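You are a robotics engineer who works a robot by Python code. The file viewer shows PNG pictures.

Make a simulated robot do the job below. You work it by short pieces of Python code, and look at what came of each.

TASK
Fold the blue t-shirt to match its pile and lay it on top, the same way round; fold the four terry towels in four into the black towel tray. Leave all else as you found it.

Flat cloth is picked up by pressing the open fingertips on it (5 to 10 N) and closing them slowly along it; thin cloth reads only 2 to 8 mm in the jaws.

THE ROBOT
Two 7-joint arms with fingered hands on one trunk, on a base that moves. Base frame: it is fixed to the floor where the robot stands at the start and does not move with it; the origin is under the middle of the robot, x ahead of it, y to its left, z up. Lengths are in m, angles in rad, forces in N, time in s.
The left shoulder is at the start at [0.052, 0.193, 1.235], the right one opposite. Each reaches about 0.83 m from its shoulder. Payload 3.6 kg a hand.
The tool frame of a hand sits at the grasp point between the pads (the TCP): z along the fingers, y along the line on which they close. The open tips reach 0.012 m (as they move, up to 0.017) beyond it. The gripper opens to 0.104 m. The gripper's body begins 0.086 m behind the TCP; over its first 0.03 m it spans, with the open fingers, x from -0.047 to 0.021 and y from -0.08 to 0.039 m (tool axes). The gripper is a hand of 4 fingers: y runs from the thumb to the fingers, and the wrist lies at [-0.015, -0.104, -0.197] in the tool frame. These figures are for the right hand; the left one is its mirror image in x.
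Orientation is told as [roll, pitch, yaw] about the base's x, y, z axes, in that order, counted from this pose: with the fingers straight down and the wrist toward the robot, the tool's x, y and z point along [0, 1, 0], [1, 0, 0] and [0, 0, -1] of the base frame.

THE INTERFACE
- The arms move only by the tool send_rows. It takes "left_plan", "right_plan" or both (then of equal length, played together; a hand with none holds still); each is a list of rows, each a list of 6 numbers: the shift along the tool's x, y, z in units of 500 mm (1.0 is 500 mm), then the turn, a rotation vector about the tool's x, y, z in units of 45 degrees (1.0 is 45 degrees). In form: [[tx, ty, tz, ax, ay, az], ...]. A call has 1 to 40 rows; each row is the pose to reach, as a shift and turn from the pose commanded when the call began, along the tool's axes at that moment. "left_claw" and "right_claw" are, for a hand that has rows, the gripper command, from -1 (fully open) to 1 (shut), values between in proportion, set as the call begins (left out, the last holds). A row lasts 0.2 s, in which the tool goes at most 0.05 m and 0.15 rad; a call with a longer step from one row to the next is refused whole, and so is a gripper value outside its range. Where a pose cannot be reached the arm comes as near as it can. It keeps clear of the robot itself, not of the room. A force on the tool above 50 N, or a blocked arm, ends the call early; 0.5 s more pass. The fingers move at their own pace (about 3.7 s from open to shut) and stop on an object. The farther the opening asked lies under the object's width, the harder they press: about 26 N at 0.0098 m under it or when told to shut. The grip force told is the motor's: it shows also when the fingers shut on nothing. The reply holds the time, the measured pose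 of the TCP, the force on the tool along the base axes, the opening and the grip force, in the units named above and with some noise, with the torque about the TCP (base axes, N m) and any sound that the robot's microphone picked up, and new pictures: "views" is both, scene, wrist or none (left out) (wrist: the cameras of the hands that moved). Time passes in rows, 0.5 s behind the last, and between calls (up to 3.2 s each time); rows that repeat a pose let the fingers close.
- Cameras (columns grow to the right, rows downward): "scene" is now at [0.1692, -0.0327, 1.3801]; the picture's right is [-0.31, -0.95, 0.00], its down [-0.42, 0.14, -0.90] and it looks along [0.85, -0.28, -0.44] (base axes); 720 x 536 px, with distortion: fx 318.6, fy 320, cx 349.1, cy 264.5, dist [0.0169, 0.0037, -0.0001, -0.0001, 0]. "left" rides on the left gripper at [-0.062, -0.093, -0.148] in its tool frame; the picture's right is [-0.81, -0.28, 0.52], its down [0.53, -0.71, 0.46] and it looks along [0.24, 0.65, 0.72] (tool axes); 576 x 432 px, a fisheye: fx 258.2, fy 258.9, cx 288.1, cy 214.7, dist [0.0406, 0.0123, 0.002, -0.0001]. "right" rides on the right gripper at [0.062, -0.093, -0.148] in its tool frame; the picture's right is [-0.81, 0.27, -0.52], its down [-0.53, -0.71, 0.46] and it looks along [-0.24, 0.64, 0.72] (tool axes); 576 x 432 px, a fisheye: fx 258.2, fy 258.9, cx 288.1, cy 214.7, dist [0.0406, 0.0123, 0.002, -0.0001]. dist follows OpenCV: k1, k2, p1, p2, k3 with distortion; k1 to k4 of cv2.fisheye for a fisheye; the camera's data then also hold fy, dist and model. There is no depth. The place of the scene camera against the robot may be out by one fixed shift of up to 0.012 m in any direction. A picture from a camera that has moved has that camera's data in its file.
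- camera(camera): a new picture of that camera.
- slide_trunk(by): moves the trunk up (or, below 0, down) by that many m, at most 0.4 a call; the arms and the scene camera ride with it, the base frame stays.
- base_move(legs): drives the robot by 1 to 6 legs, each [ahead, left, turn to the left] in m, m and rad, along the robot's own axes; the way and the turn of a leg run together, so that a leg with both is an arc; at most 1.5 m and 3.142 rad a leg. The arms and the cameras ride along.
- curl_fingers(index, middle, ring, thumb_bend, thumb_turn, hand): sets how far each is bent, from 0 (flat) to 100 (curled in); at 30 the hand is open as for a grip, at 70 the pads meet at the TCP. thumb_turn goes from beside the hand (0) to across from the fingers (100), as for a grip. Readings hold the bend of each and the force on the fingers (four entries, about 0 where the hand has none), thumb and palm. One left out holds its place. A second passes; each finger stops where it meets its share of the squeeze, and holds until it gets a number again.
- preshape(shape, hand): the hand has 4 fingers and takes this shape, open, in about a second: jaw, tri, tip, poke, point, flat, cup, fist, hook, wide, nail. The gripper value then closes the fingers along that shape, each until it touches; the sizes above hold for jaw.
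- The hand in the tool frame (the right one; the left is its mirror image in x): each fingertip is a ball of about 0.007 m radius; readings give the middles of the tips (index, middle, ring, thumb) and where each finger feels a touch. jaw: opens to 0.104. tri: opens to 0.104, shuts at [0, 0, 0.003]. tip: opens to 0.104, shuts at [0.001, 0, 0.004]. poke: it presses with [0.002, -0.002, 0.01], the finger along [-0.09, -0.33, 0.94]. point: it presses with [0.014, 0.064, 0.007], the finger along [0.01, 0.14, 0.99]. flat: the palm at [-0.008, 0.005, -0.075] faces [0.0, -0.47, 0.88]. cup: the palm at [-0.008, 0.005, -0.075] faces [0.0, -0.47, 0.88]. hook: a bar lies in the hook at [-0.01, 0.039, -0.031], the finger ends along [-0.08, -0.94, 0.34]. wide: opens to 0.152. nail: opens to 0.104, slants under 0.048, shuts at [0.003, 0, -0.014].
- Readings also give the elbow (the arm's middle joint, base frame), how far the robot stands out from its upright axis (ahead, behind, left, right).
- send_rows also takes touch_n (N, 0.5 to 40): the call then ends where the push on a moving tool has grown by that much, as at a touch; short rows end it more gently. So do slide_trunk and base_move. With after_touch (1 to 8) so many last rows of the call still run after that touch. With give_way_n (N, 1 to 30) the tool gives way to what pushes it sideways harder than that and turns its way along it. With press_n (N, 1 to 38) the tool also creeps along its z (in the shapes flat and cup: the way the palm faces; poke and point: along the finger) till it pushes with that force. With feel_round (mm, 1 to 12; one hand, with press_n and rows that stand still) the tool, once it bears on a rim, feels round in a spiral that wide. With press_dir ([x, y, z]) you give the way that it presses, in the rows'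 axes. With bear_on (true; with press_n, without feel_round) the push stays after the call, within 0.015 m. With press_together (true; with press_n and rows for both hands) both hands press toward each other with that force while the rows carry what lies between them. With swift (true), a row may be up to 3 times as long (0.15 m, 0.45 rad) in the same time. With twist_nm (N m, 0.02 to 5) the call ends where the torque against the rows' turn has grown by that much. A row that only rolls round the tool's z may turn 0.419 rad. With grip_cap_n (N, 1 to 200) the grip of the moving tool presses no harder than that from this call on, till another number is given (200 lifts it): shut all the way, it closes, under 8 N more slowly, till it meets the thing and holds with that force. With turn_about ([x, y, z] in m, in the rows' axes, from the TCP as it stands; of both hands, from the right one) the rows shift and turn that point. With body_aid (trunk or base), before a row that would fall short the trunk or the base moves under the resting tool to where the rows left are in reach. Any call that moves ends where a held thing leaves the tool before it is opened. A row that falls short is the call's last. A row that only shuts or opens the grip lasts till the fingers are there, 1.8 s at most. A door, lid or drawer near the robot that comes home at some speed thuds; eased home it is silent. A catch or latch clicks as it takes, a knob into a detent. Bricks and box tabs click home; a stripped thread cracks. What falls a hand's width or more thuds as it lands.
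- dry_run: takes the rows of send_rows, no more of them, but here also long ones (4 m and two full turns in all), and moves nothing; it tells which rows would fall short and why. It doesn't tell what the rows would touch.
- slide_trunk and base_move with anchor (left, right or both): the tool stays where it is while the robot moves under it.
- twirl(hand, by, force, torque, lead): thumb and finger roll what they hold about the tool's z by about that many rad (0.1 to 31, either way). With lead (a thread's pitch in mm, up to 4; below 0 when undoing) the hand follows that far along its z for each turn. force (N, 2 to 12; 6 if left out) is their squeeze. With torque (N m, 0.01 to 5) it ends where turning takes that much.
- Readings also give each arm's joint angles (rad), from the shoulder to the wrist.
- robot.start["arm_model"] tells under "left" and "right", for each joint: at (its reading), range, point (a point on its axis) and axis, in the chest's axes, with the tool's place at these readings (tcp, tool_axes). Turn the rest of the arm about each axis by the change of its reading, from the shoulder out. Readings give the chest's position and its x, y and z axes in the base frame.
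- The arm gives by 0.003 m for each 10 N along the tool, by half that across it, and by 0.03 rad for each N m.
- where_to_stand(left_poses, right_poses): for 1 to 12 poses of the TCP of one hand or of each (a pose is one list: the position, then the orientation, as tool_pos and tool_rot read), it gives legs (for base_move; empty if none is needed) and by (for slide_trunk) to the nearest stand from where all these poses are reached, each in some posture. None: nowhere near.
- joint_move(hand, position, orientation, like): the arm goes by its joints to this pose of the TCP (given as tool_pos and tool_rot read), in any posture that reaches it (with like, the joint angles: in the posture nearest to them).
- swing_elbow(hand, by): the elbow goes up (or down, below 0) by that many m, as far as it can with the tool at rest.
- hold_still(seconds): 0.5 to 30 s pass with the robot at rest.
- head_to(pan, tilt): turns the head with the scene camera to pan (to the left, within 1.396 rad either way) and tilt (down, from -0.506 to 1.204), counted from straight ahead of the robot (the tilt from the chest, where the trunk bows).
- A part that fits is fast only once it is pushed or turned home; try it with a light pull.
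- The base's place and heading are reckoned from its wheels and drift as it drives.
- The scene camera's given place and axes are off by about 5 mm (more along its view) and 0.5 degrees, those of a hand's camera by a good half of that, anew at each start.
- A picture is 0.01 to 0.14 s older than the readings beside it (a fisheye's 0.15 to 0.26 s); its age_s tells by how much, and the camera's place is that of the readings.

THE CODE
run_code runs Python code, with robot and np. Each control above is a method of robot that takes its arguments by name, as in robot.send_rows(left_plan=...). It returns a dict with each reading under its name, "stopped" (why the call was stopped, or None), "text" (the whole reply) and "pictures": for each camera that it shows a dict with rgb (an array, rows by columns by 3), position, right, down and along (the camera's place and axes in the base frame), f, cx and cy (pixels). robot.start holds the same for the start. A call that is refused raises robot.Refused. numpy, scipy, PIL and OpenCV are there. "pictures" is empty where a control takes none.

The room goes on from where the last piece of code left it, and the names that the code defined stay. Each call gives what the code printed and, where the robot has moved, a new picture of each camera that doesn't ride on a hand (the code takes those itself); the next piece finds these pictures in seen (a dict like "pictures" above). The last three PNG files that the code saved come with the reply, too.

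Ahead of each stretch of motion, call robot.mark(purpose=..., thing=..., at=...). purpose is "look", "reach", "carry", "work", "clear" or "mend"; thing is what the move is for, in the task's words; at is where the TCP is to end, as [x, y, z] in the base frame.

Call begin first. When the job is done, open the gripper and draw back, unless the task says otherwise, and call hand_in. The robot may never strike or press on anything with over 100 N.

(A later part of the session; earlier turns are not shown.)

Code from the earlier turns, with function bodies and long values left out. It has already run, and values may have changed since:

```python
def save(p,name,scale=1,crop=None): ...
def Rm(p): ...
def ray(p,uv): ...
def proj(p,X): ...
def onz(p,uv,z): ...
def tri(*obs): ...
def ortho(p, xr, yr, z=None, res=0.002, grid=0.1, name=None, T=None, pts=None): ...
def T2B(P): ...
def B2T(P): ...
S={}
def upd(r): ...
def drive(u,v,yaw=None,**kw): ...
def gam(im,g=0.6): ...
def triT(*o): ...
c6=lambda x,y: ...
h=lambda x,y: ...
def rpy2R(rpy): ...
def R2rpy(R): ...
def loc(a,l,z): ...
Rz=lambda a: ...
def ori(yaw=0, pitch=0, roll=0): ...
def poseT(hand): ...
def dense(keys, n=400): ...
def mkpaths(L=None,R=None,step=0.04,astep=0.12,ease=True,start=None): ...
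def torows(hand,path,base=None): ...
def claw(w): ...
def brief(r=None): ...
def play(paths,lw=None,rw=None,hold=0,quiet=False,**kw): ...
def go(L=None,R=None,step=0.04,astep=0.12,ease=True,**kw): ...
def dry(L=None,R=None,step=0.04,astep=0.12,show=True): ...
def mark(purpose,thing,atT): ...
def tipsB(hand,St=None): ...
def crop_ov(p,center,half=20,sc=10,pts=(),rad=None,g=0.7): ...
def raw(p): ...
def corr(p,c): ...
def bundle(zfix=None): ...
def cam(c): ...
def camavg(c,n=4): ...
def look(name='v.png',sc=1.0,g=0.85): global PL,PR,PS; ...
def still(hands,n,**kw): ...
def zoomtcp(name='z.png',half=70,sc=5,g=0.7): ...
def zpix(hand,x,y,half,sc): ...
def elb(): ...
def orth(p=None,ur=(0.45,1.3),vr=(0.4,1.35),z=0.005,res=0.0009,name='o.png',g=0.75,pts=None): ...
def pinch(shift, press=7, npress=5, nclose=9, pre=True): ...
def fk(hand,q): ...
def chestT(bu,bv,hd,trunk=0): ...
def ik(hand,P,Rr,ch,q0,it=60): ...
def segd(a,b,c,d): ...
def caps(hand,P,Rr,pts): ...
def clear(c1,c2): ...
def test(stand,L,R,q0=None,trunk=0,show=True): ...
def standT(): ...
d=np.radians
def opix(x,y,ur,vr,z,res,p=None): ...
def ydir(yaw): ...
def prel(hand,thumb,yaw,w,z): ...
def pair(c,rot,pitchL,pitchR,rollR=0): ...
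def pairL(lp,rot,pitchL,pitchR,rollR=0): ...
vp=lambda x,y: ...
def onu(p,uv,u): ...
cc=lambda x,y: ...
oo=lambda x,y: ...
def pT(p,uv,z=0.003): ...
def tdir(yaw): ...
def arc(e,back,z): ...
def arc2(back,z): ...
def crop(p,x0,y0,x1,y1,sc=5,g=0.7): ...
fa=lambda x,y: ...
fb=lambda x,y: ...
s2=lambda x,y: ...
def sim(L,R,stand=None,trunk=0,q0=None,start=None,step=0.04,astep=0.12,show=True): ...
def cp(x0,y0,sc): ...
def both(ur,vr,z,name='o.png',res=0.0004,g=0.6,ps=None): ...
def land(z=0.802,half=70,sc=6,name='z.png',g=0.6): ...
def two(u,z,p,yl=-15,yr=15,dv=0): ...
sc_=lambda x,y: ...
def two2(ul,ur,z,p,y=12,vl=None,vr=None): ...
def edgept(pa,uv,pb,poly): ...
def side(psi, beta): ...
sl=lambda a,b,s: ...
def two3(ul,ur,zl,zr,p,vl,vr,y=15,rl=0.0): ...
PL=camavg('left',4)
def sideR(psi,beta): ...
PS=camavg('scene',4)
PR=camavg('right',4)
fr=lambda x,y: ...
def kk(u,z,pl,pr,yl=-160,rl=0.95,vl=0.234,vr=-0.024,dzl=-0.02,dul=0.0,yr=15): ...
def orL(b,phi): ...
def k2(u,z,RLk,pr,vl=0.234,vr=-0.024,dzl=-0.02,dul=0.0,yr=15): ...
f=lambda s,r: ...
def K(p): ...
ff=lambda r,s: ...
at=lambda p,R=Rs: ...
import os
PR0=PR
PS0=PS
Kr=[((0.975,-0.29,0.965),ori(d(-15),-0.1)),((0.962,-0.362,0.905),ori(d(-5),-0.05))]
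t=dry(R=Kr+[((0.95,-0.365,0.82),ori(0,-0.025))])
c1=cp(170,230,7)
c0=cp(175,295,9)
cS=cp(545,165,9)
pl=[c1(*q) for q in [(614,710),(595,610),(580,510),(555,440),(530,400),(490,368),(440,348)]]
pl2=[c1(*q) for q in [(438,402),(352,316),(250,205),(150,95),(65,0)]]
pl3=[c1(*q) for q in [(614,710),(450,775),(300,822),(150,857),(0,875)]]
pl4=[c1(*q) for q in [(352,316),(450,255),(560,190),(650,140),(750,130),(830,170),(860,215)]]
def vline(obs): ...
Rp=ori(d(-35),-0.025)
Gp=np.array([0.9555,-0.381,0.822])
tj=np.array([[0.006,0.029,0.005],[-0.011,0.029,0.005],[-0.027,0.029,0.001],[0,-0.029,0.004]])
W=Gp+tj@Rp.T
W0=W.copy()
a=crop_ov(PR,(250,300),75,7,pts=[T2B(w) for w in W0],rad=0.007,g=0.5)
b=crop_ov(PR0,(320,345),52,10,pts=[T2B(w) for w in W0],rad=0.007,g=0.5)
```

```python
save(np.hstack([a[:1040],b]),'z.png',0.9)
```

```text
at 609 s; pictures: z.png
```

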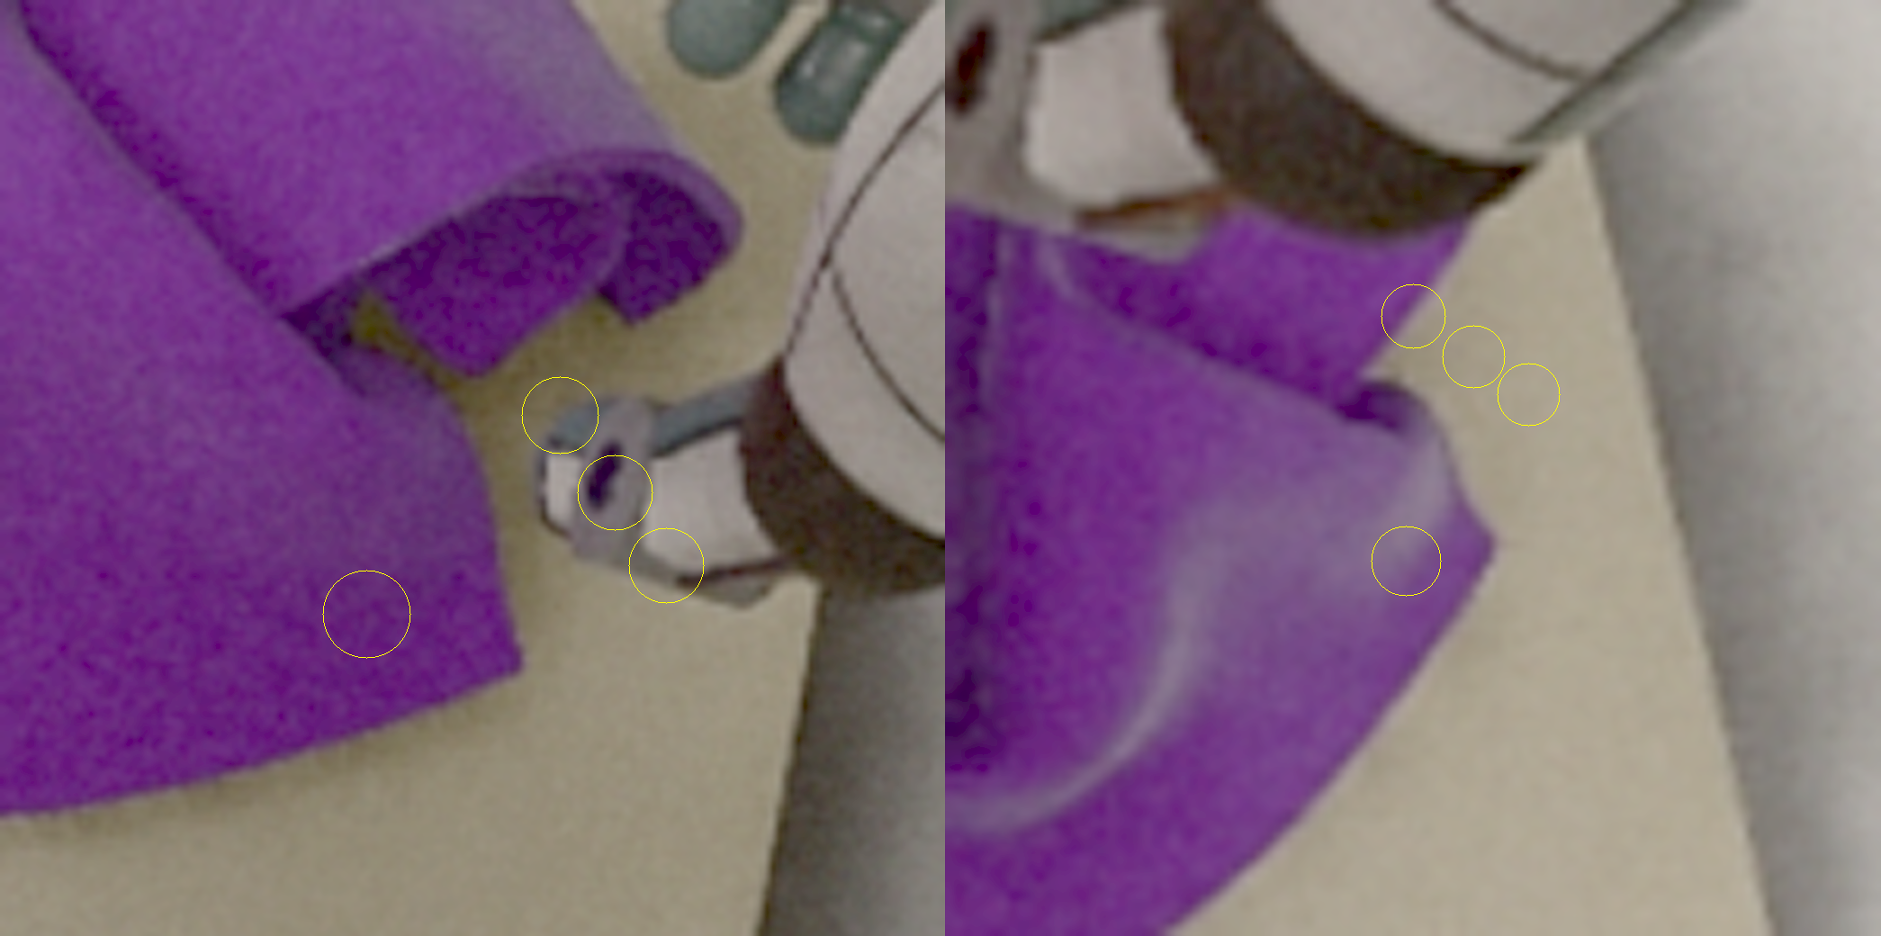

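```python
Rp=ori(d(-35),0.11)
Kr=[((0.957,-0.383,0.86),Rp),((0.9555,-0.381,0.817),Rp)]
t=dry(R=Kr)
if 'every row' in t:
    r=go(R=Kr[:1],step=0.025,quiet=True)
    r=go(R=Kr[1:],step=0.015,touch_n=4)
    look(); print([B2T(t).round(3) for t in tipsB('right')])
    save(crop(PR,170,170,370,370,6,0.5),'a.png',1)
```

```text
7 rows: every row is in reach
stopped: None | t 613.2 | []
  left T [0.8396 0.4686 0.9704] rpy [-0.01 -0.29 -0.7 ] F [0.6, -0.2, 0.1] w 0.0403 g 0.0 ff [0.0, 0.0, 0.1, 0.0, 0.0, 0.0]
  right T [ 0.9558 -0.3804  0.8176] rpy [-0.    0.11 -0.61] F [0.3, -0.1, 0.1] w 0.0446 g 0.0 ff [0.0, 0.0, 0.0, 0.0, 0.0, 0.1]
[array([ 0.983, -0.392,  0.81 ]), array([ 0.974, -0.406,  0.81 ]), array([ 0.964, -0.421,  0.814]), array([ 0.931, -0.363,  0.818])]
at 613 s; pictures: scene, v.png, a.png
```

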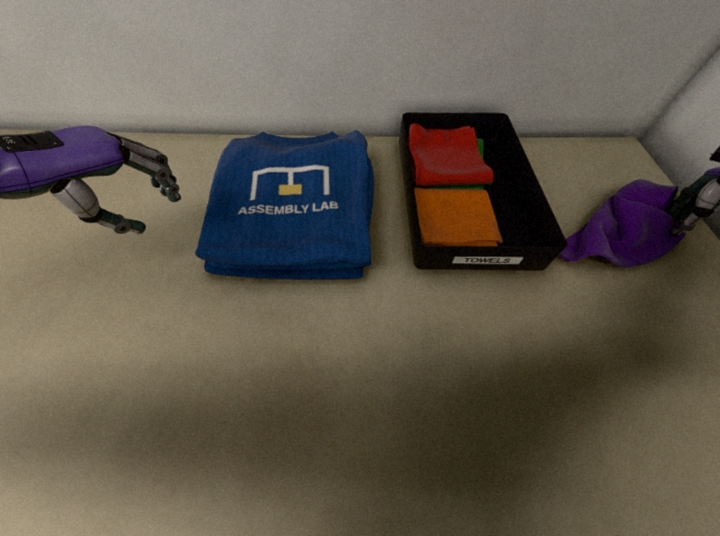

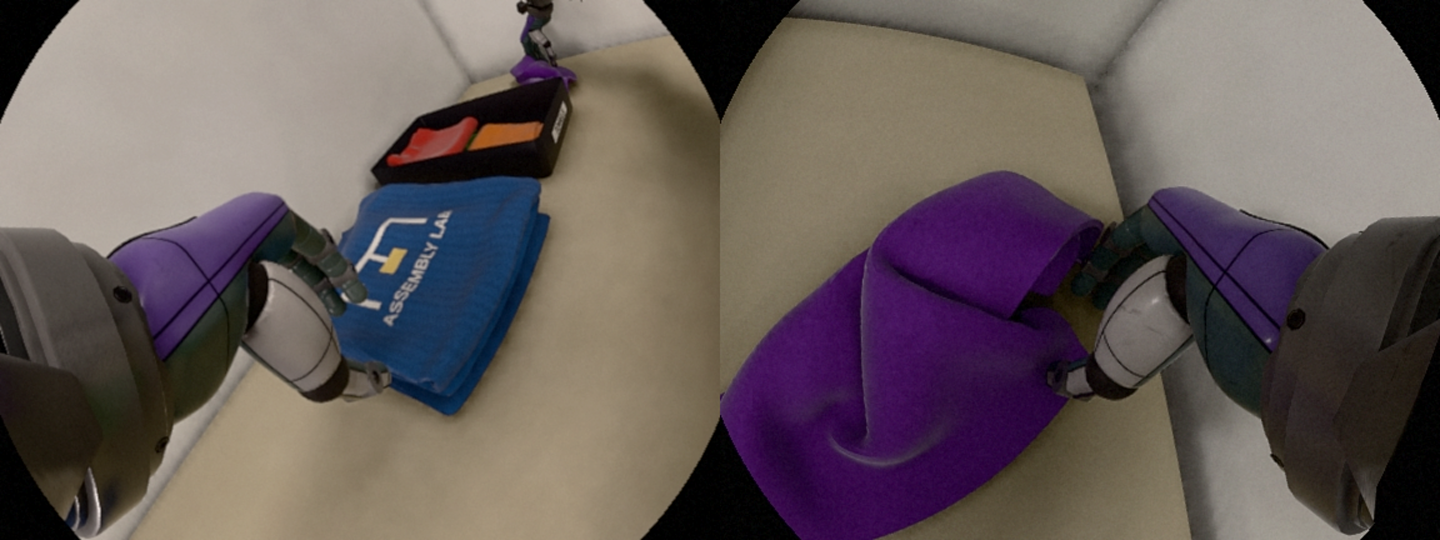

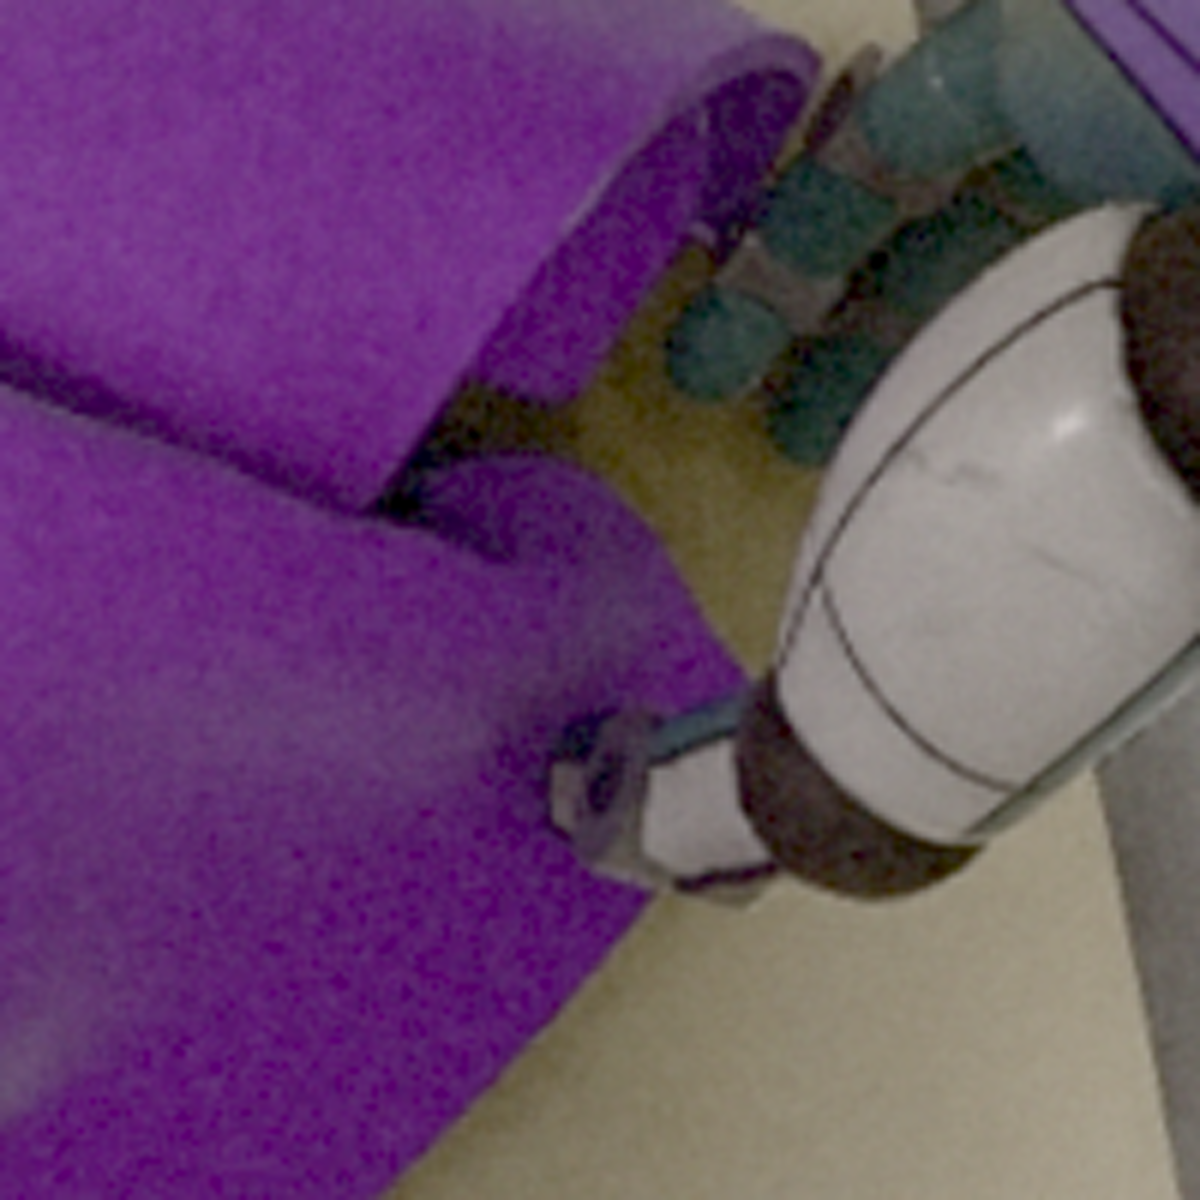

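```python
P_,R_=poseT('right'); yv=np.array([np.cos(d(-35)),np.sin(d(-35)),0])
mark('work','purple towel corner',tuple(P_-0.014*yv))
r=go(R=[(tuple(P_-0.005*yv+[0,0,-0.003]),Rp),(tuple(P_-0.014*yv+[0,0,-0.0045]),Rp)],step=0.002,rw=0.0,hold=3,ease=False)
look(); save(crop(PR,170,170,370,370,5,0.5),'a.png',1)
P_,R_=poseT('right')
r=go(R=[(tuple(P_+[-0.005,0.012,0.05]),ori(d(-33),0.05))],step=0.014)
look(); save(crop(PR,170,170,370,370,5,0.5),'b.png',1)
```

```text
stopped: None | t 615.9 | []
  left T [0.8396 0.4685 0.9703] rpy [-0.01 -0.29 -0.7 ] F [0.5, -0.3, 0.1] w 0.0403 g 0.1 ff [0.0, 0.1, 0.1, 0.1, 0.0, 0.1]
  right T [ 0.9444 -0.3722  0.8131] rpy [-0.    0.11 -0.61] F [0.4, 0.0, 0.4] w 0.0 g 26.2 ff [0.0, 0.0, 0.0, 0.1, 0.1, 0.0]
stopped: None | t 617.6 | []
  left T [0.8396 0.4685 0.9704] rpy [-0.01 -0.29 -0.7 ] F [0.3, -0.1, 0.1] w 0.0403 g 0.1 ff [0.0, 0.0, 0.0, 0.0, 0.1, 0.0]
  right T [ 0.939  -0.3606  0.8628] rpy [ 0.01  0.05 -0.58] F [0.3, -0.1, -0.2] w 0.0 g 3.0 ff [0.1, 0.1, 0.1, 0.0, 0.0, 0.1]
at 618 s; pictures: scene, a.png, v.png, b.png
```

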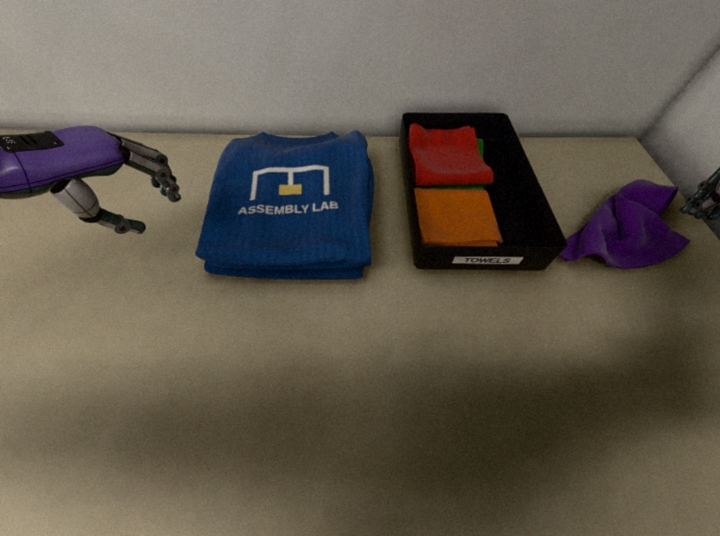

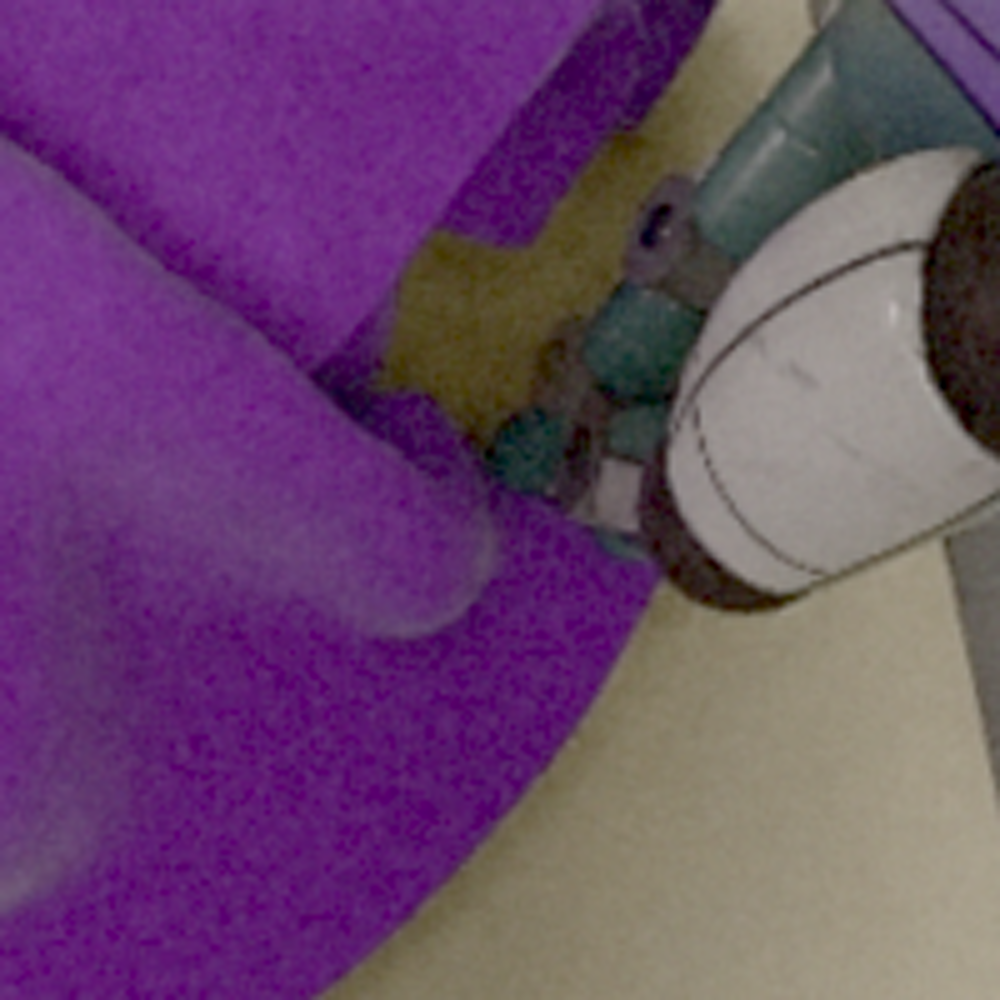

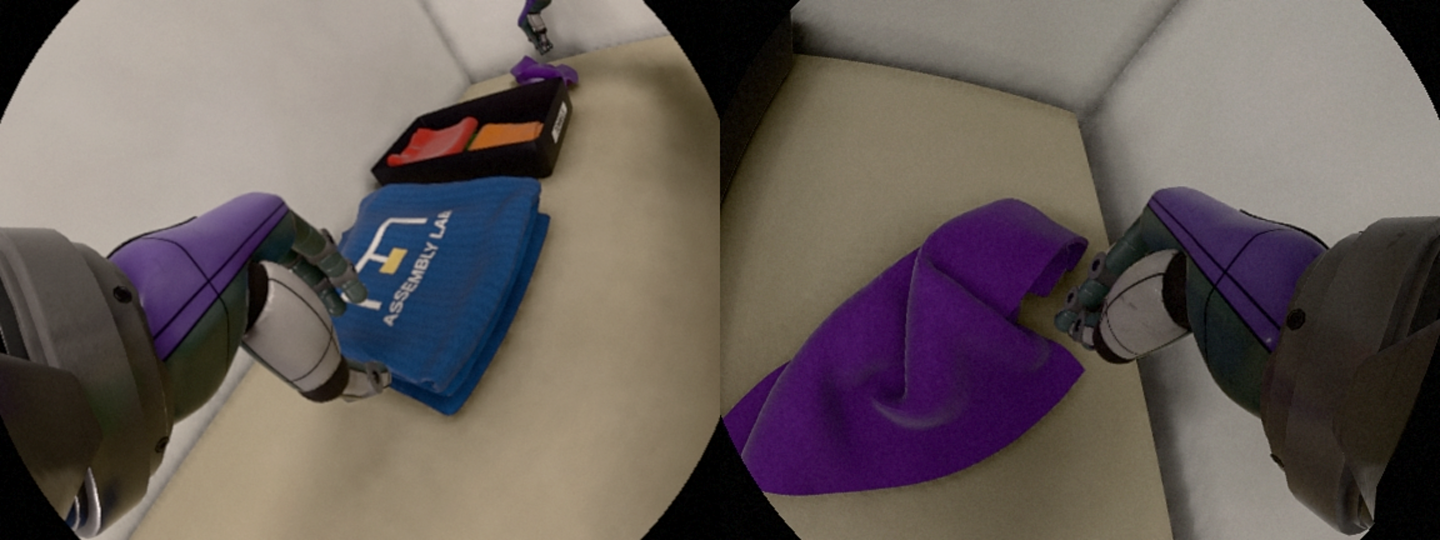

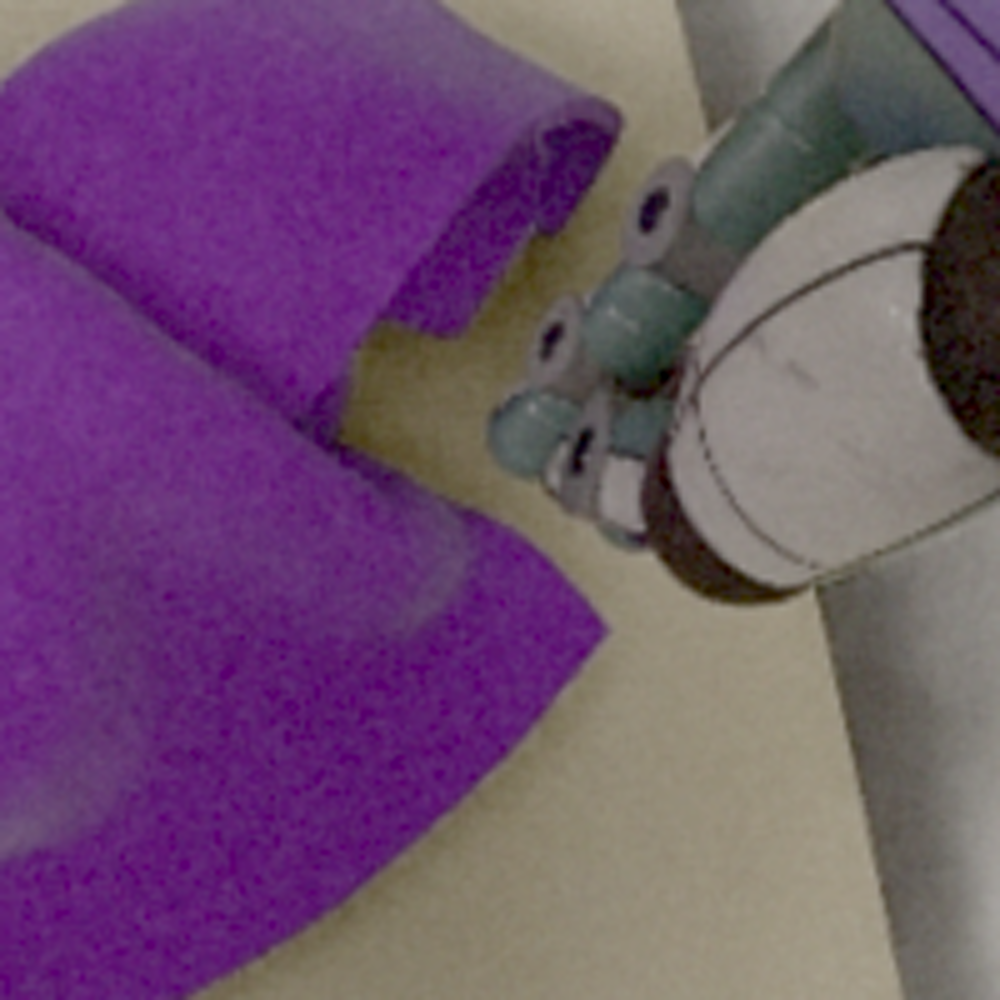

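```python
save(crop(PS,600,170,720,275,12,0.5),'b.png',1)
both((0.86,1.02),(-0.43,-0.27),0.006,res=0.0002,ps=(PS,PR),g=0.45); os.remove('_t.png')
```

```text
at 618 s; pictures: b.png, o.png
```

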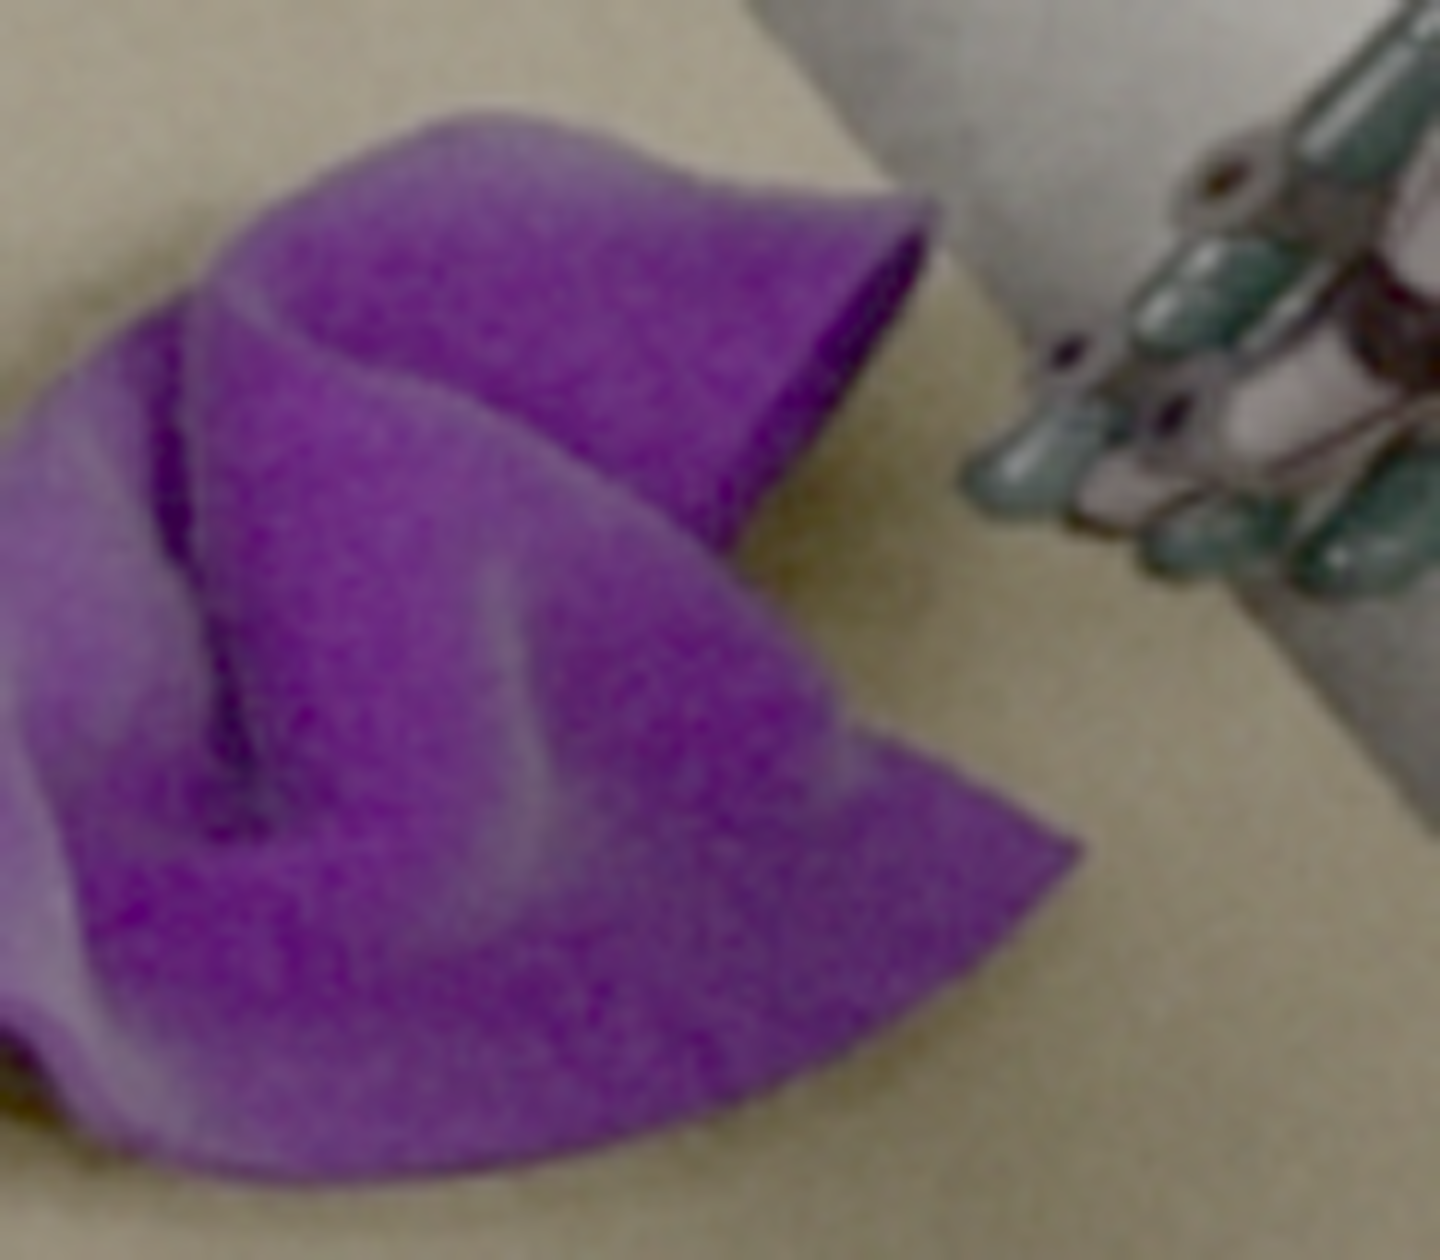

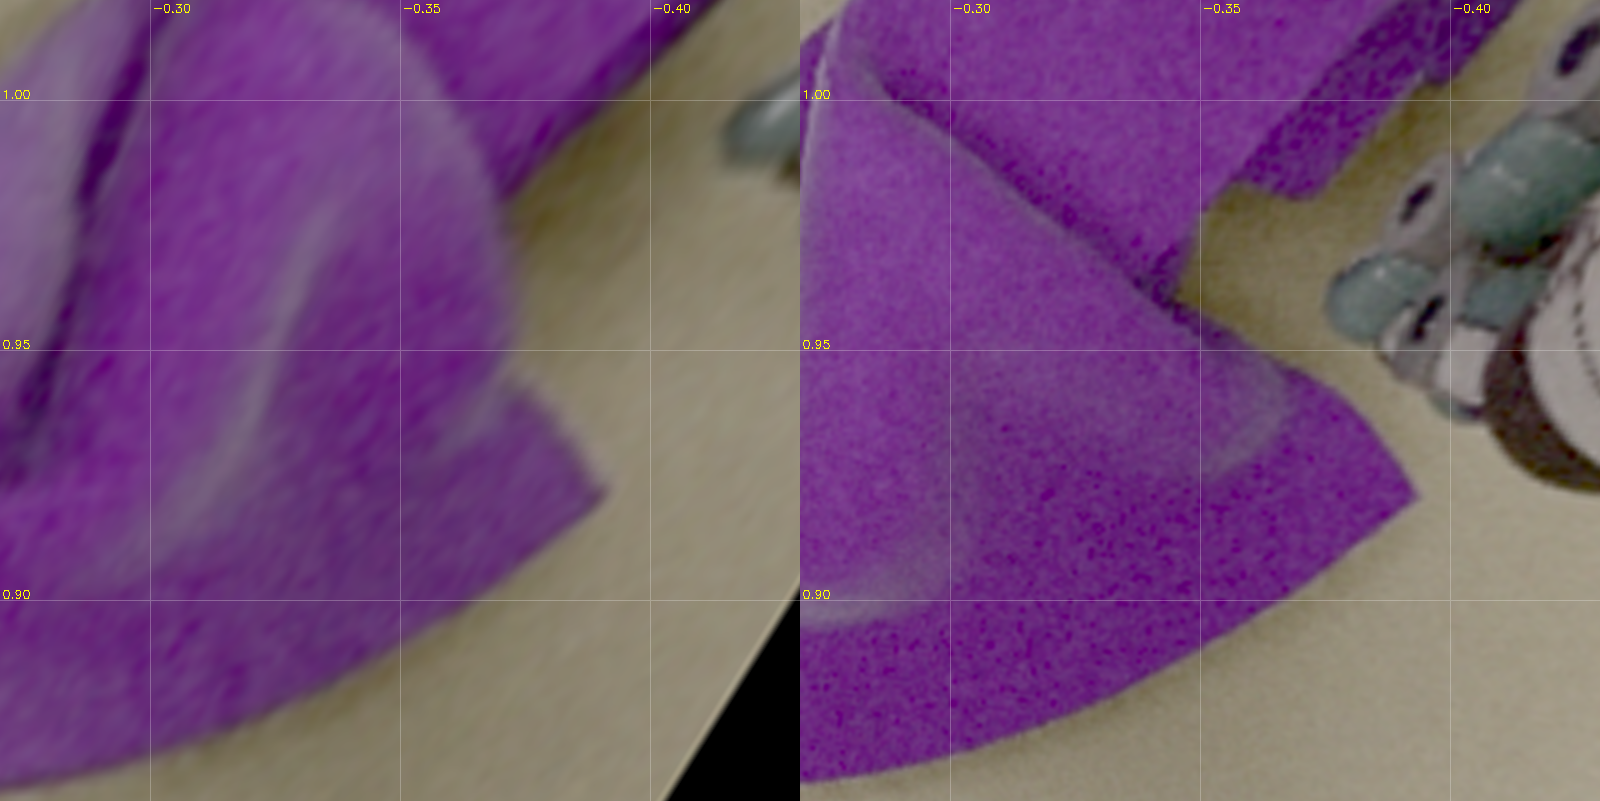

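```python
Rp=ori(d(-10),-0.025)
Kr=[((0.93,-0.354,0.862),Rp),((0.929,-0.353,0.824),Rp)]
t=dry(R=Kr)
if 'every row' in t:
    mark('mend','purple towel corner',(0.929,-0.353,0.824))
    r=go(R=Kr[:1],step=0.01,astep=0.06,rw=0.043,quiet=True)
    r=go(R=Kr[1:],step=0.014)
    look(); print([B2T(t).round(3) for t in tipsB('right')]); land(0.803,g=0.5)
```

```text
6 rows: every row is in reach
stopped: None | t 620.7 | []
  left T [0.8396 0.4686 0.9704] rpy [-0.01 -0.29 -0.7 ] F [0.1, -0.3, 0.0] w 0.0403 g 0.0 ff [0.0, 0.0, 0.0, 0.0, 0.1, 0.1]
  right T [ 0.9286 -0.3534  0.8239] rpy [-0.   -0.02 -0.18] F [0.2, 0.2, -0.1] w 0.0428 g 0.2 ff [0.0, 0.0, 0.0, 0.2, 0.0, 0.0]
[array([ 0.957, -0.352,  0.82 ]), array([ 0.955, -0.37 ,  0.821]), array([ 0.952, -0.386,  0.825]), array([ 0.899, -0.349,  0.82 ])]
at 621 s; pictures: scene, v.png, z.png
```

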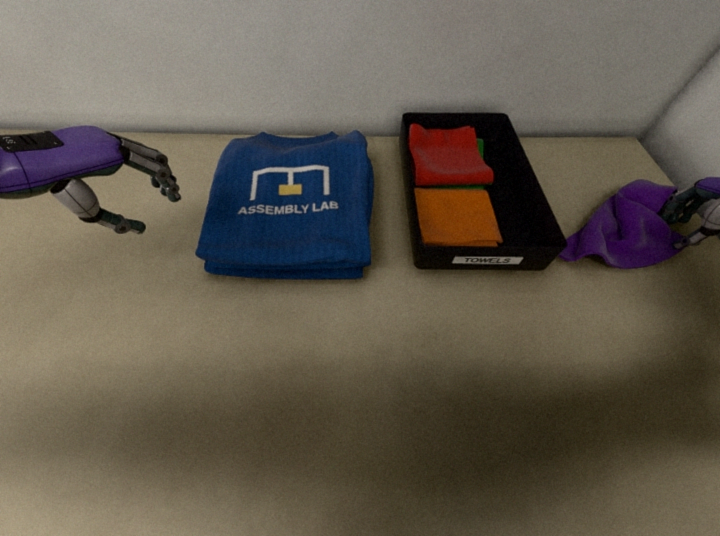

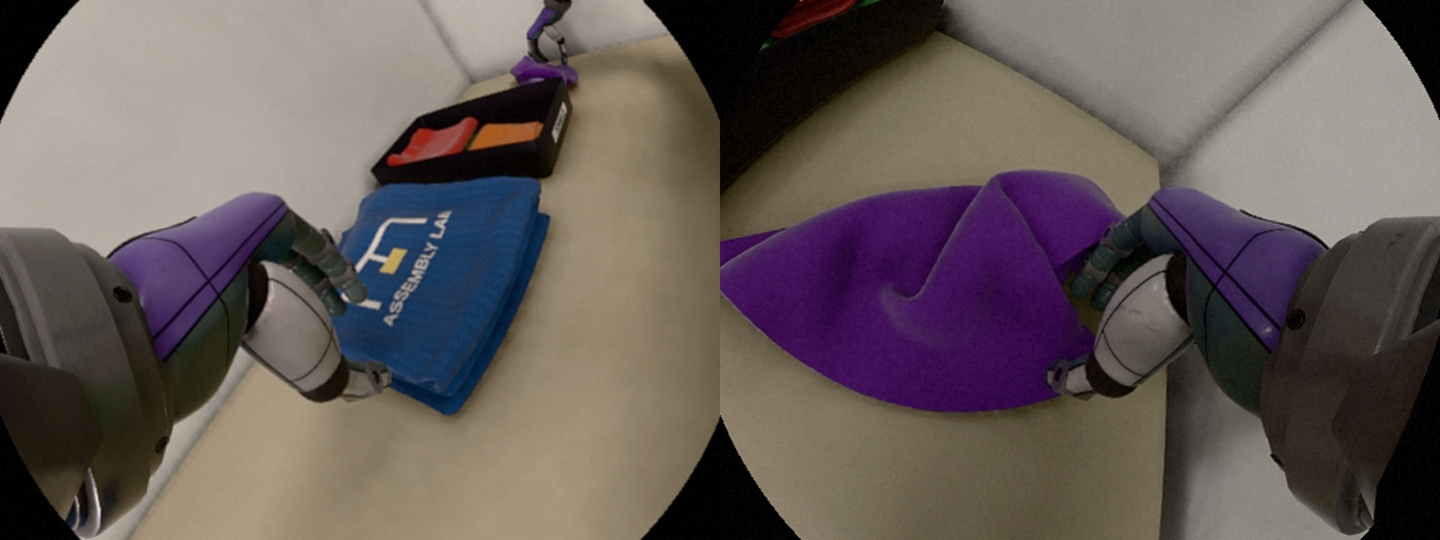

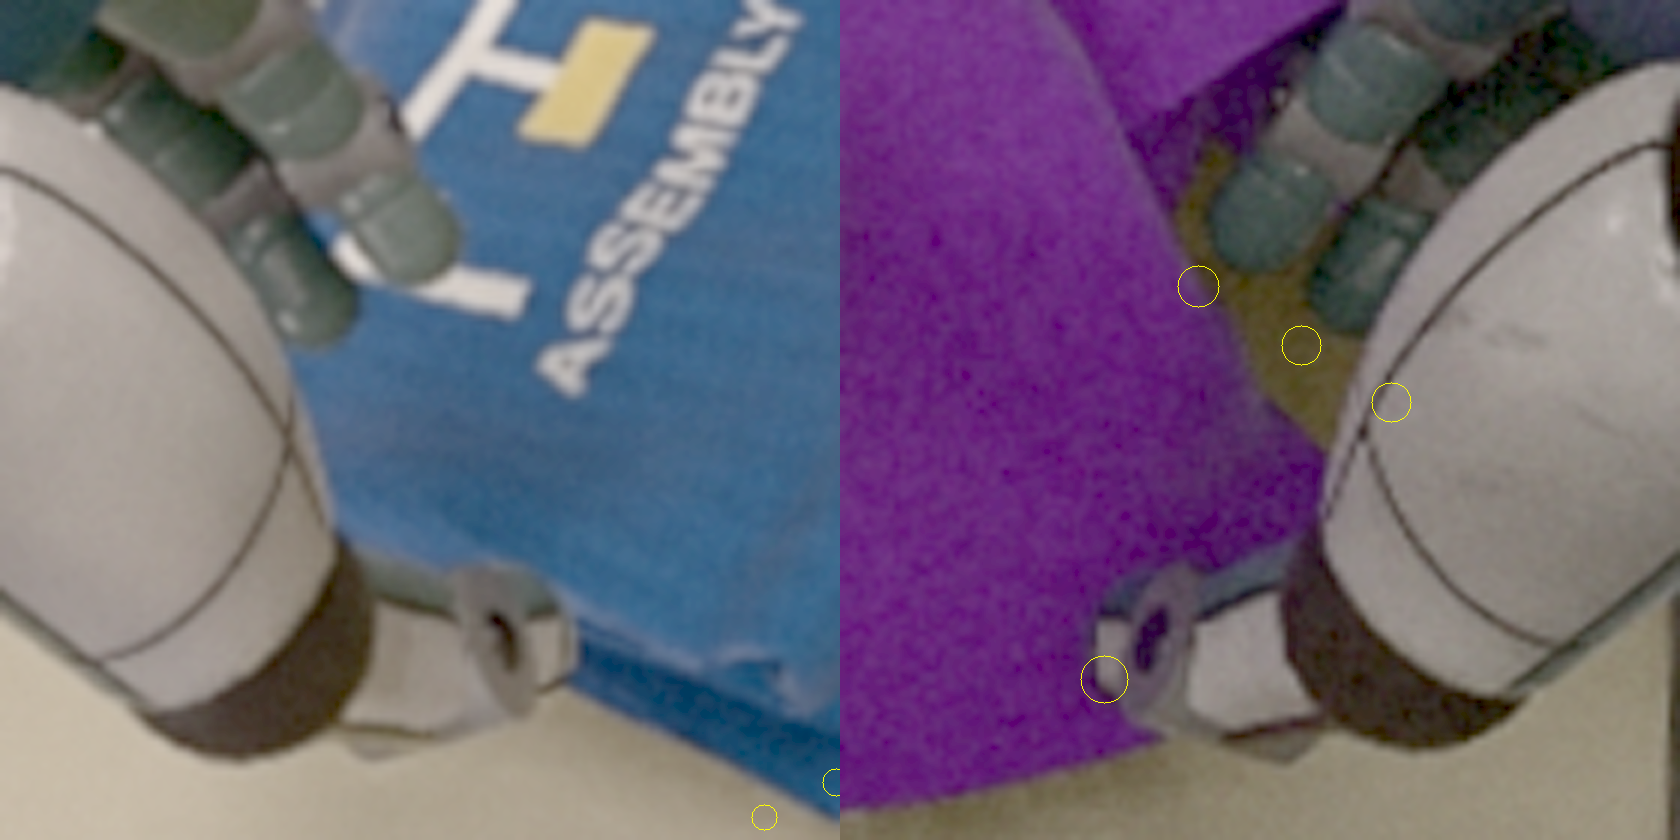

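```python
mark('work','purple towel corner',(0.931,-0.351,0.812))
r=go(R=[((0.931,-0.351,0.819),Rp)],step=0.006,quiet=True)
r=pinch({'right':(0,0,0)},press=7,npress=4,nclose=10)
look(); save(crop(PR,170,170,370,370,5,0.5),'a.png',1)
```

```text
stopped: None | t 622.5 | []
  left T [0.8392 0.4689 0.9703] rpy [-0.01 -0.3  -0.7 ] F [0.4, -0.3, 0.1] w 0.0403 g 0.1 ff [0.1, 0.1, 0.0, 0.0, 0.1, 0.1]
  right T [ 0.9312 -0.3511  0.8141] rpy [ 0.01 -0.02 -0.18] F [-0.4, 0.5, 6.6] w 0.0446 g 0.0 ff [0.1, 0.1, 0.1, 0.0, 0.1, 0.1]
stopped: None | t 626.9 | []
  left T [0.8391 0.469  0.9705] rpy [-0.01 -0.3  -0.7 ] F [0.0, -0.2, 0.1] w 0.0403 g 0.0 ff [0.0, 0.0, 0.0, 0.0, 0.1, 0.1]
  right T [ 0.9316 -0.3512  0.8148] rpy [ 0.01 -0.03 -0.18] F [-0.9, 0.4, 6.9] w 0.0 g 26.5 ff [0.0, 0.0, 0.0, 0.0, 0.0, 0.0]
at 627 s; pictures: scene, v.png, a.png
```

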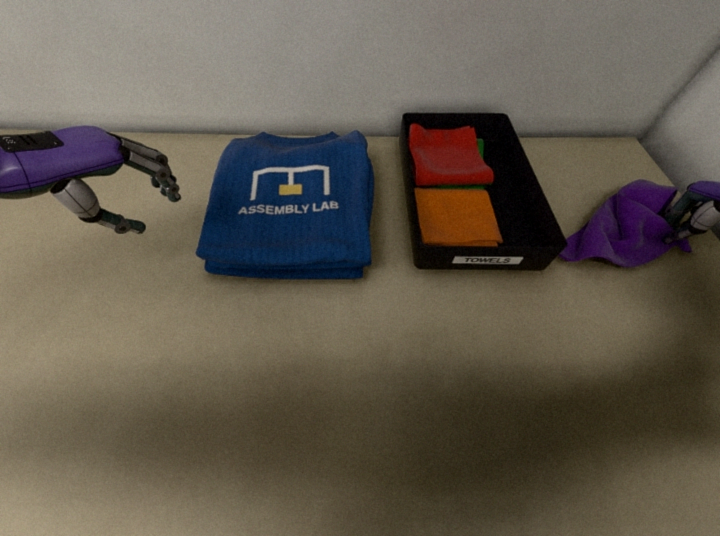

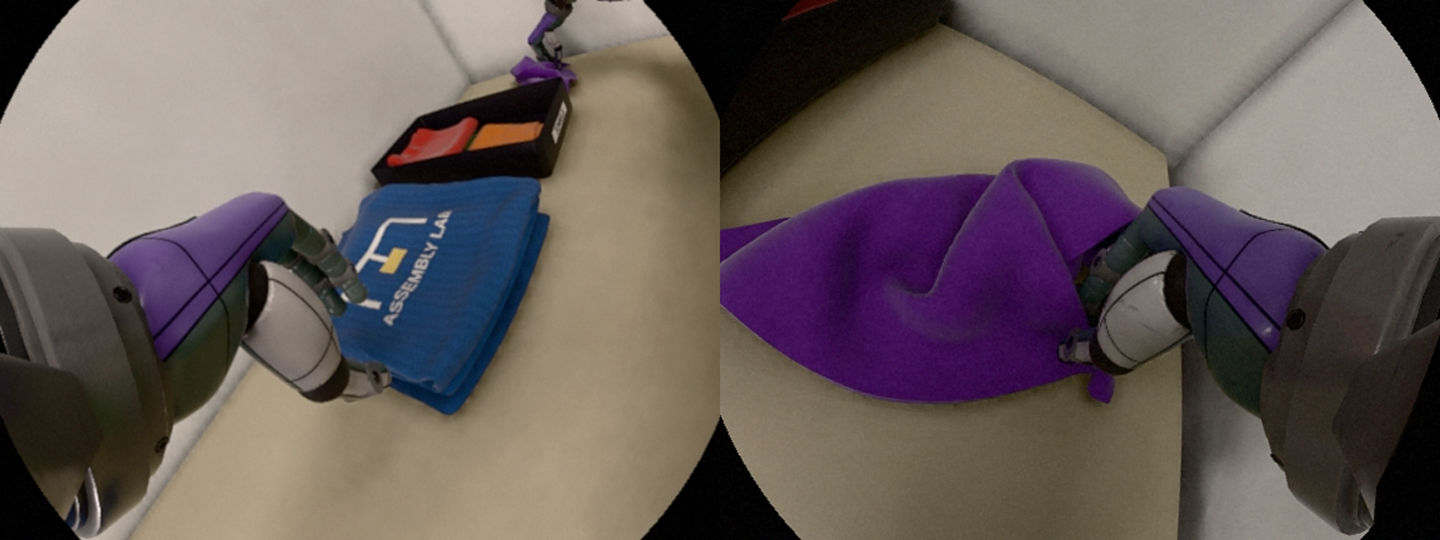

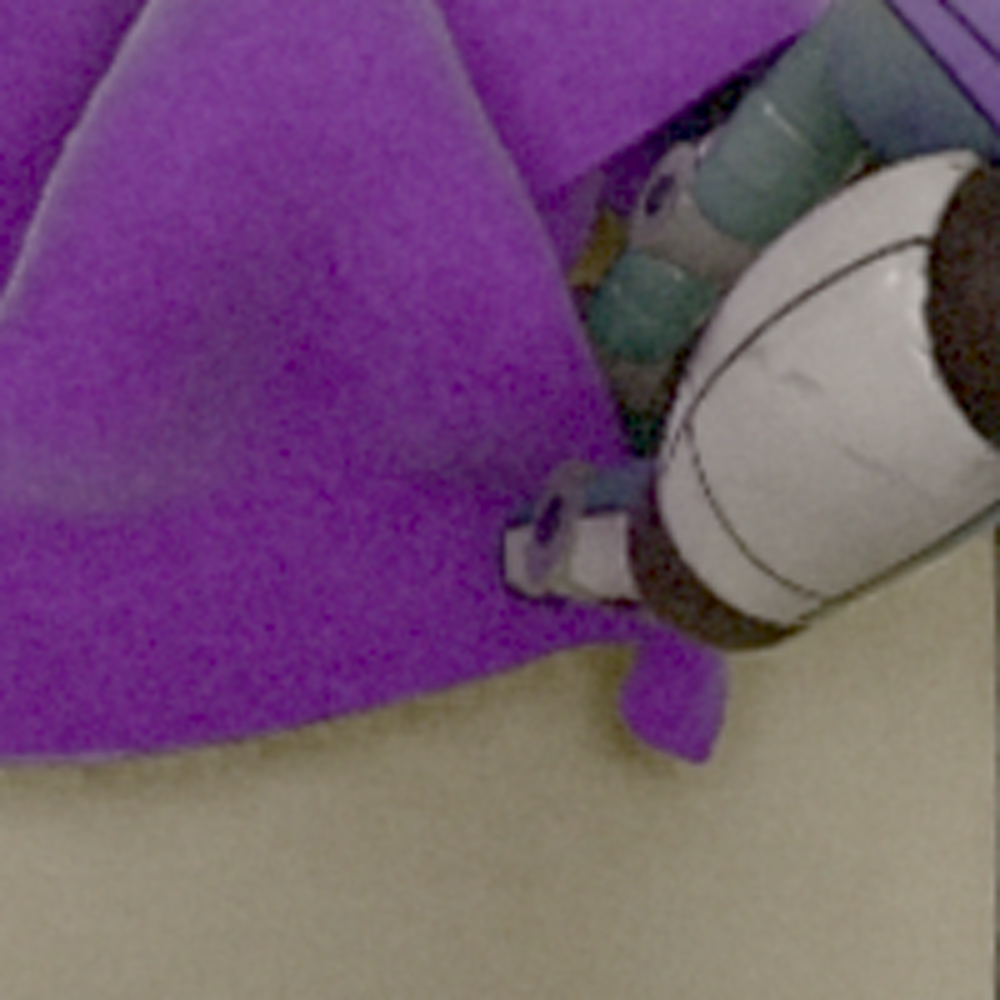

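```python
mark('carry','purple towel',(0.89,-0.235,1.18))
r=go(R=[((0.928,-0.343,0.862),Rp)],step=0.014)
Kr=[((0.915,-0.31,0.96),ori(d(-8),-0.08)),((0.90,-0.265,1.08),ori(d(-4),-0.2)),((0.89,-0.235,1.18),ori(0,-0.35))]
t=dry(R=Kr)
if S['right_grip force' if 'right_grip force' in S else [k for k in S if k.startswith('right') and 'grip' in k][0]]>15 and 'every row' in t:
    r=go(R=Kr,step=0.025); elb()
look()
```

```text
stopped: None | t 628.2 | []
  left T [0.8396 0.4686 0.9705] rpy [-0.01 -0.29 -0.7 ] F [0.0, -0.3, 0.3] w 0.0403 g 0.0 ff [0.0, 0.0, 0.1, 0.0, 0.0, 0.1]
  right T [ 0.9275 -0.3427  0.8587] rpy [-0.01 -0.03 -0.18] F [0.3, 0.0, -0.3] w 0.0 g 25.9 ff [0.0, 0.0, 0.0, 0.0, 0.0, 0.0]
10 rows: every row is in reach
stopped: None | t 631.7 | []
  left T [0.8396 0.4686 0.9704] rpy [-0.01 -0.29 -0.7 ] F [0.2, -0.1, 0.0] w 0.0403 g 0.1 ff [0.0, 0.1, 0.0, 0.0, 0.0, 0.0]
  right T [ 0.8902 -0.2358  1.1801] rpy [ 0.   -0.35 -0.  ] F [0.3, 0.0, -0.5] w 0.0 g 25.9 ff [0.0, 0.0, 0.0, 0.0, 0.0, 0.1]
  elbows T [0.4872 0.7276 1.19  ] [ 0.5666 -0.25    1.087 ]
at 635 s; pictures: scene, v.png
```

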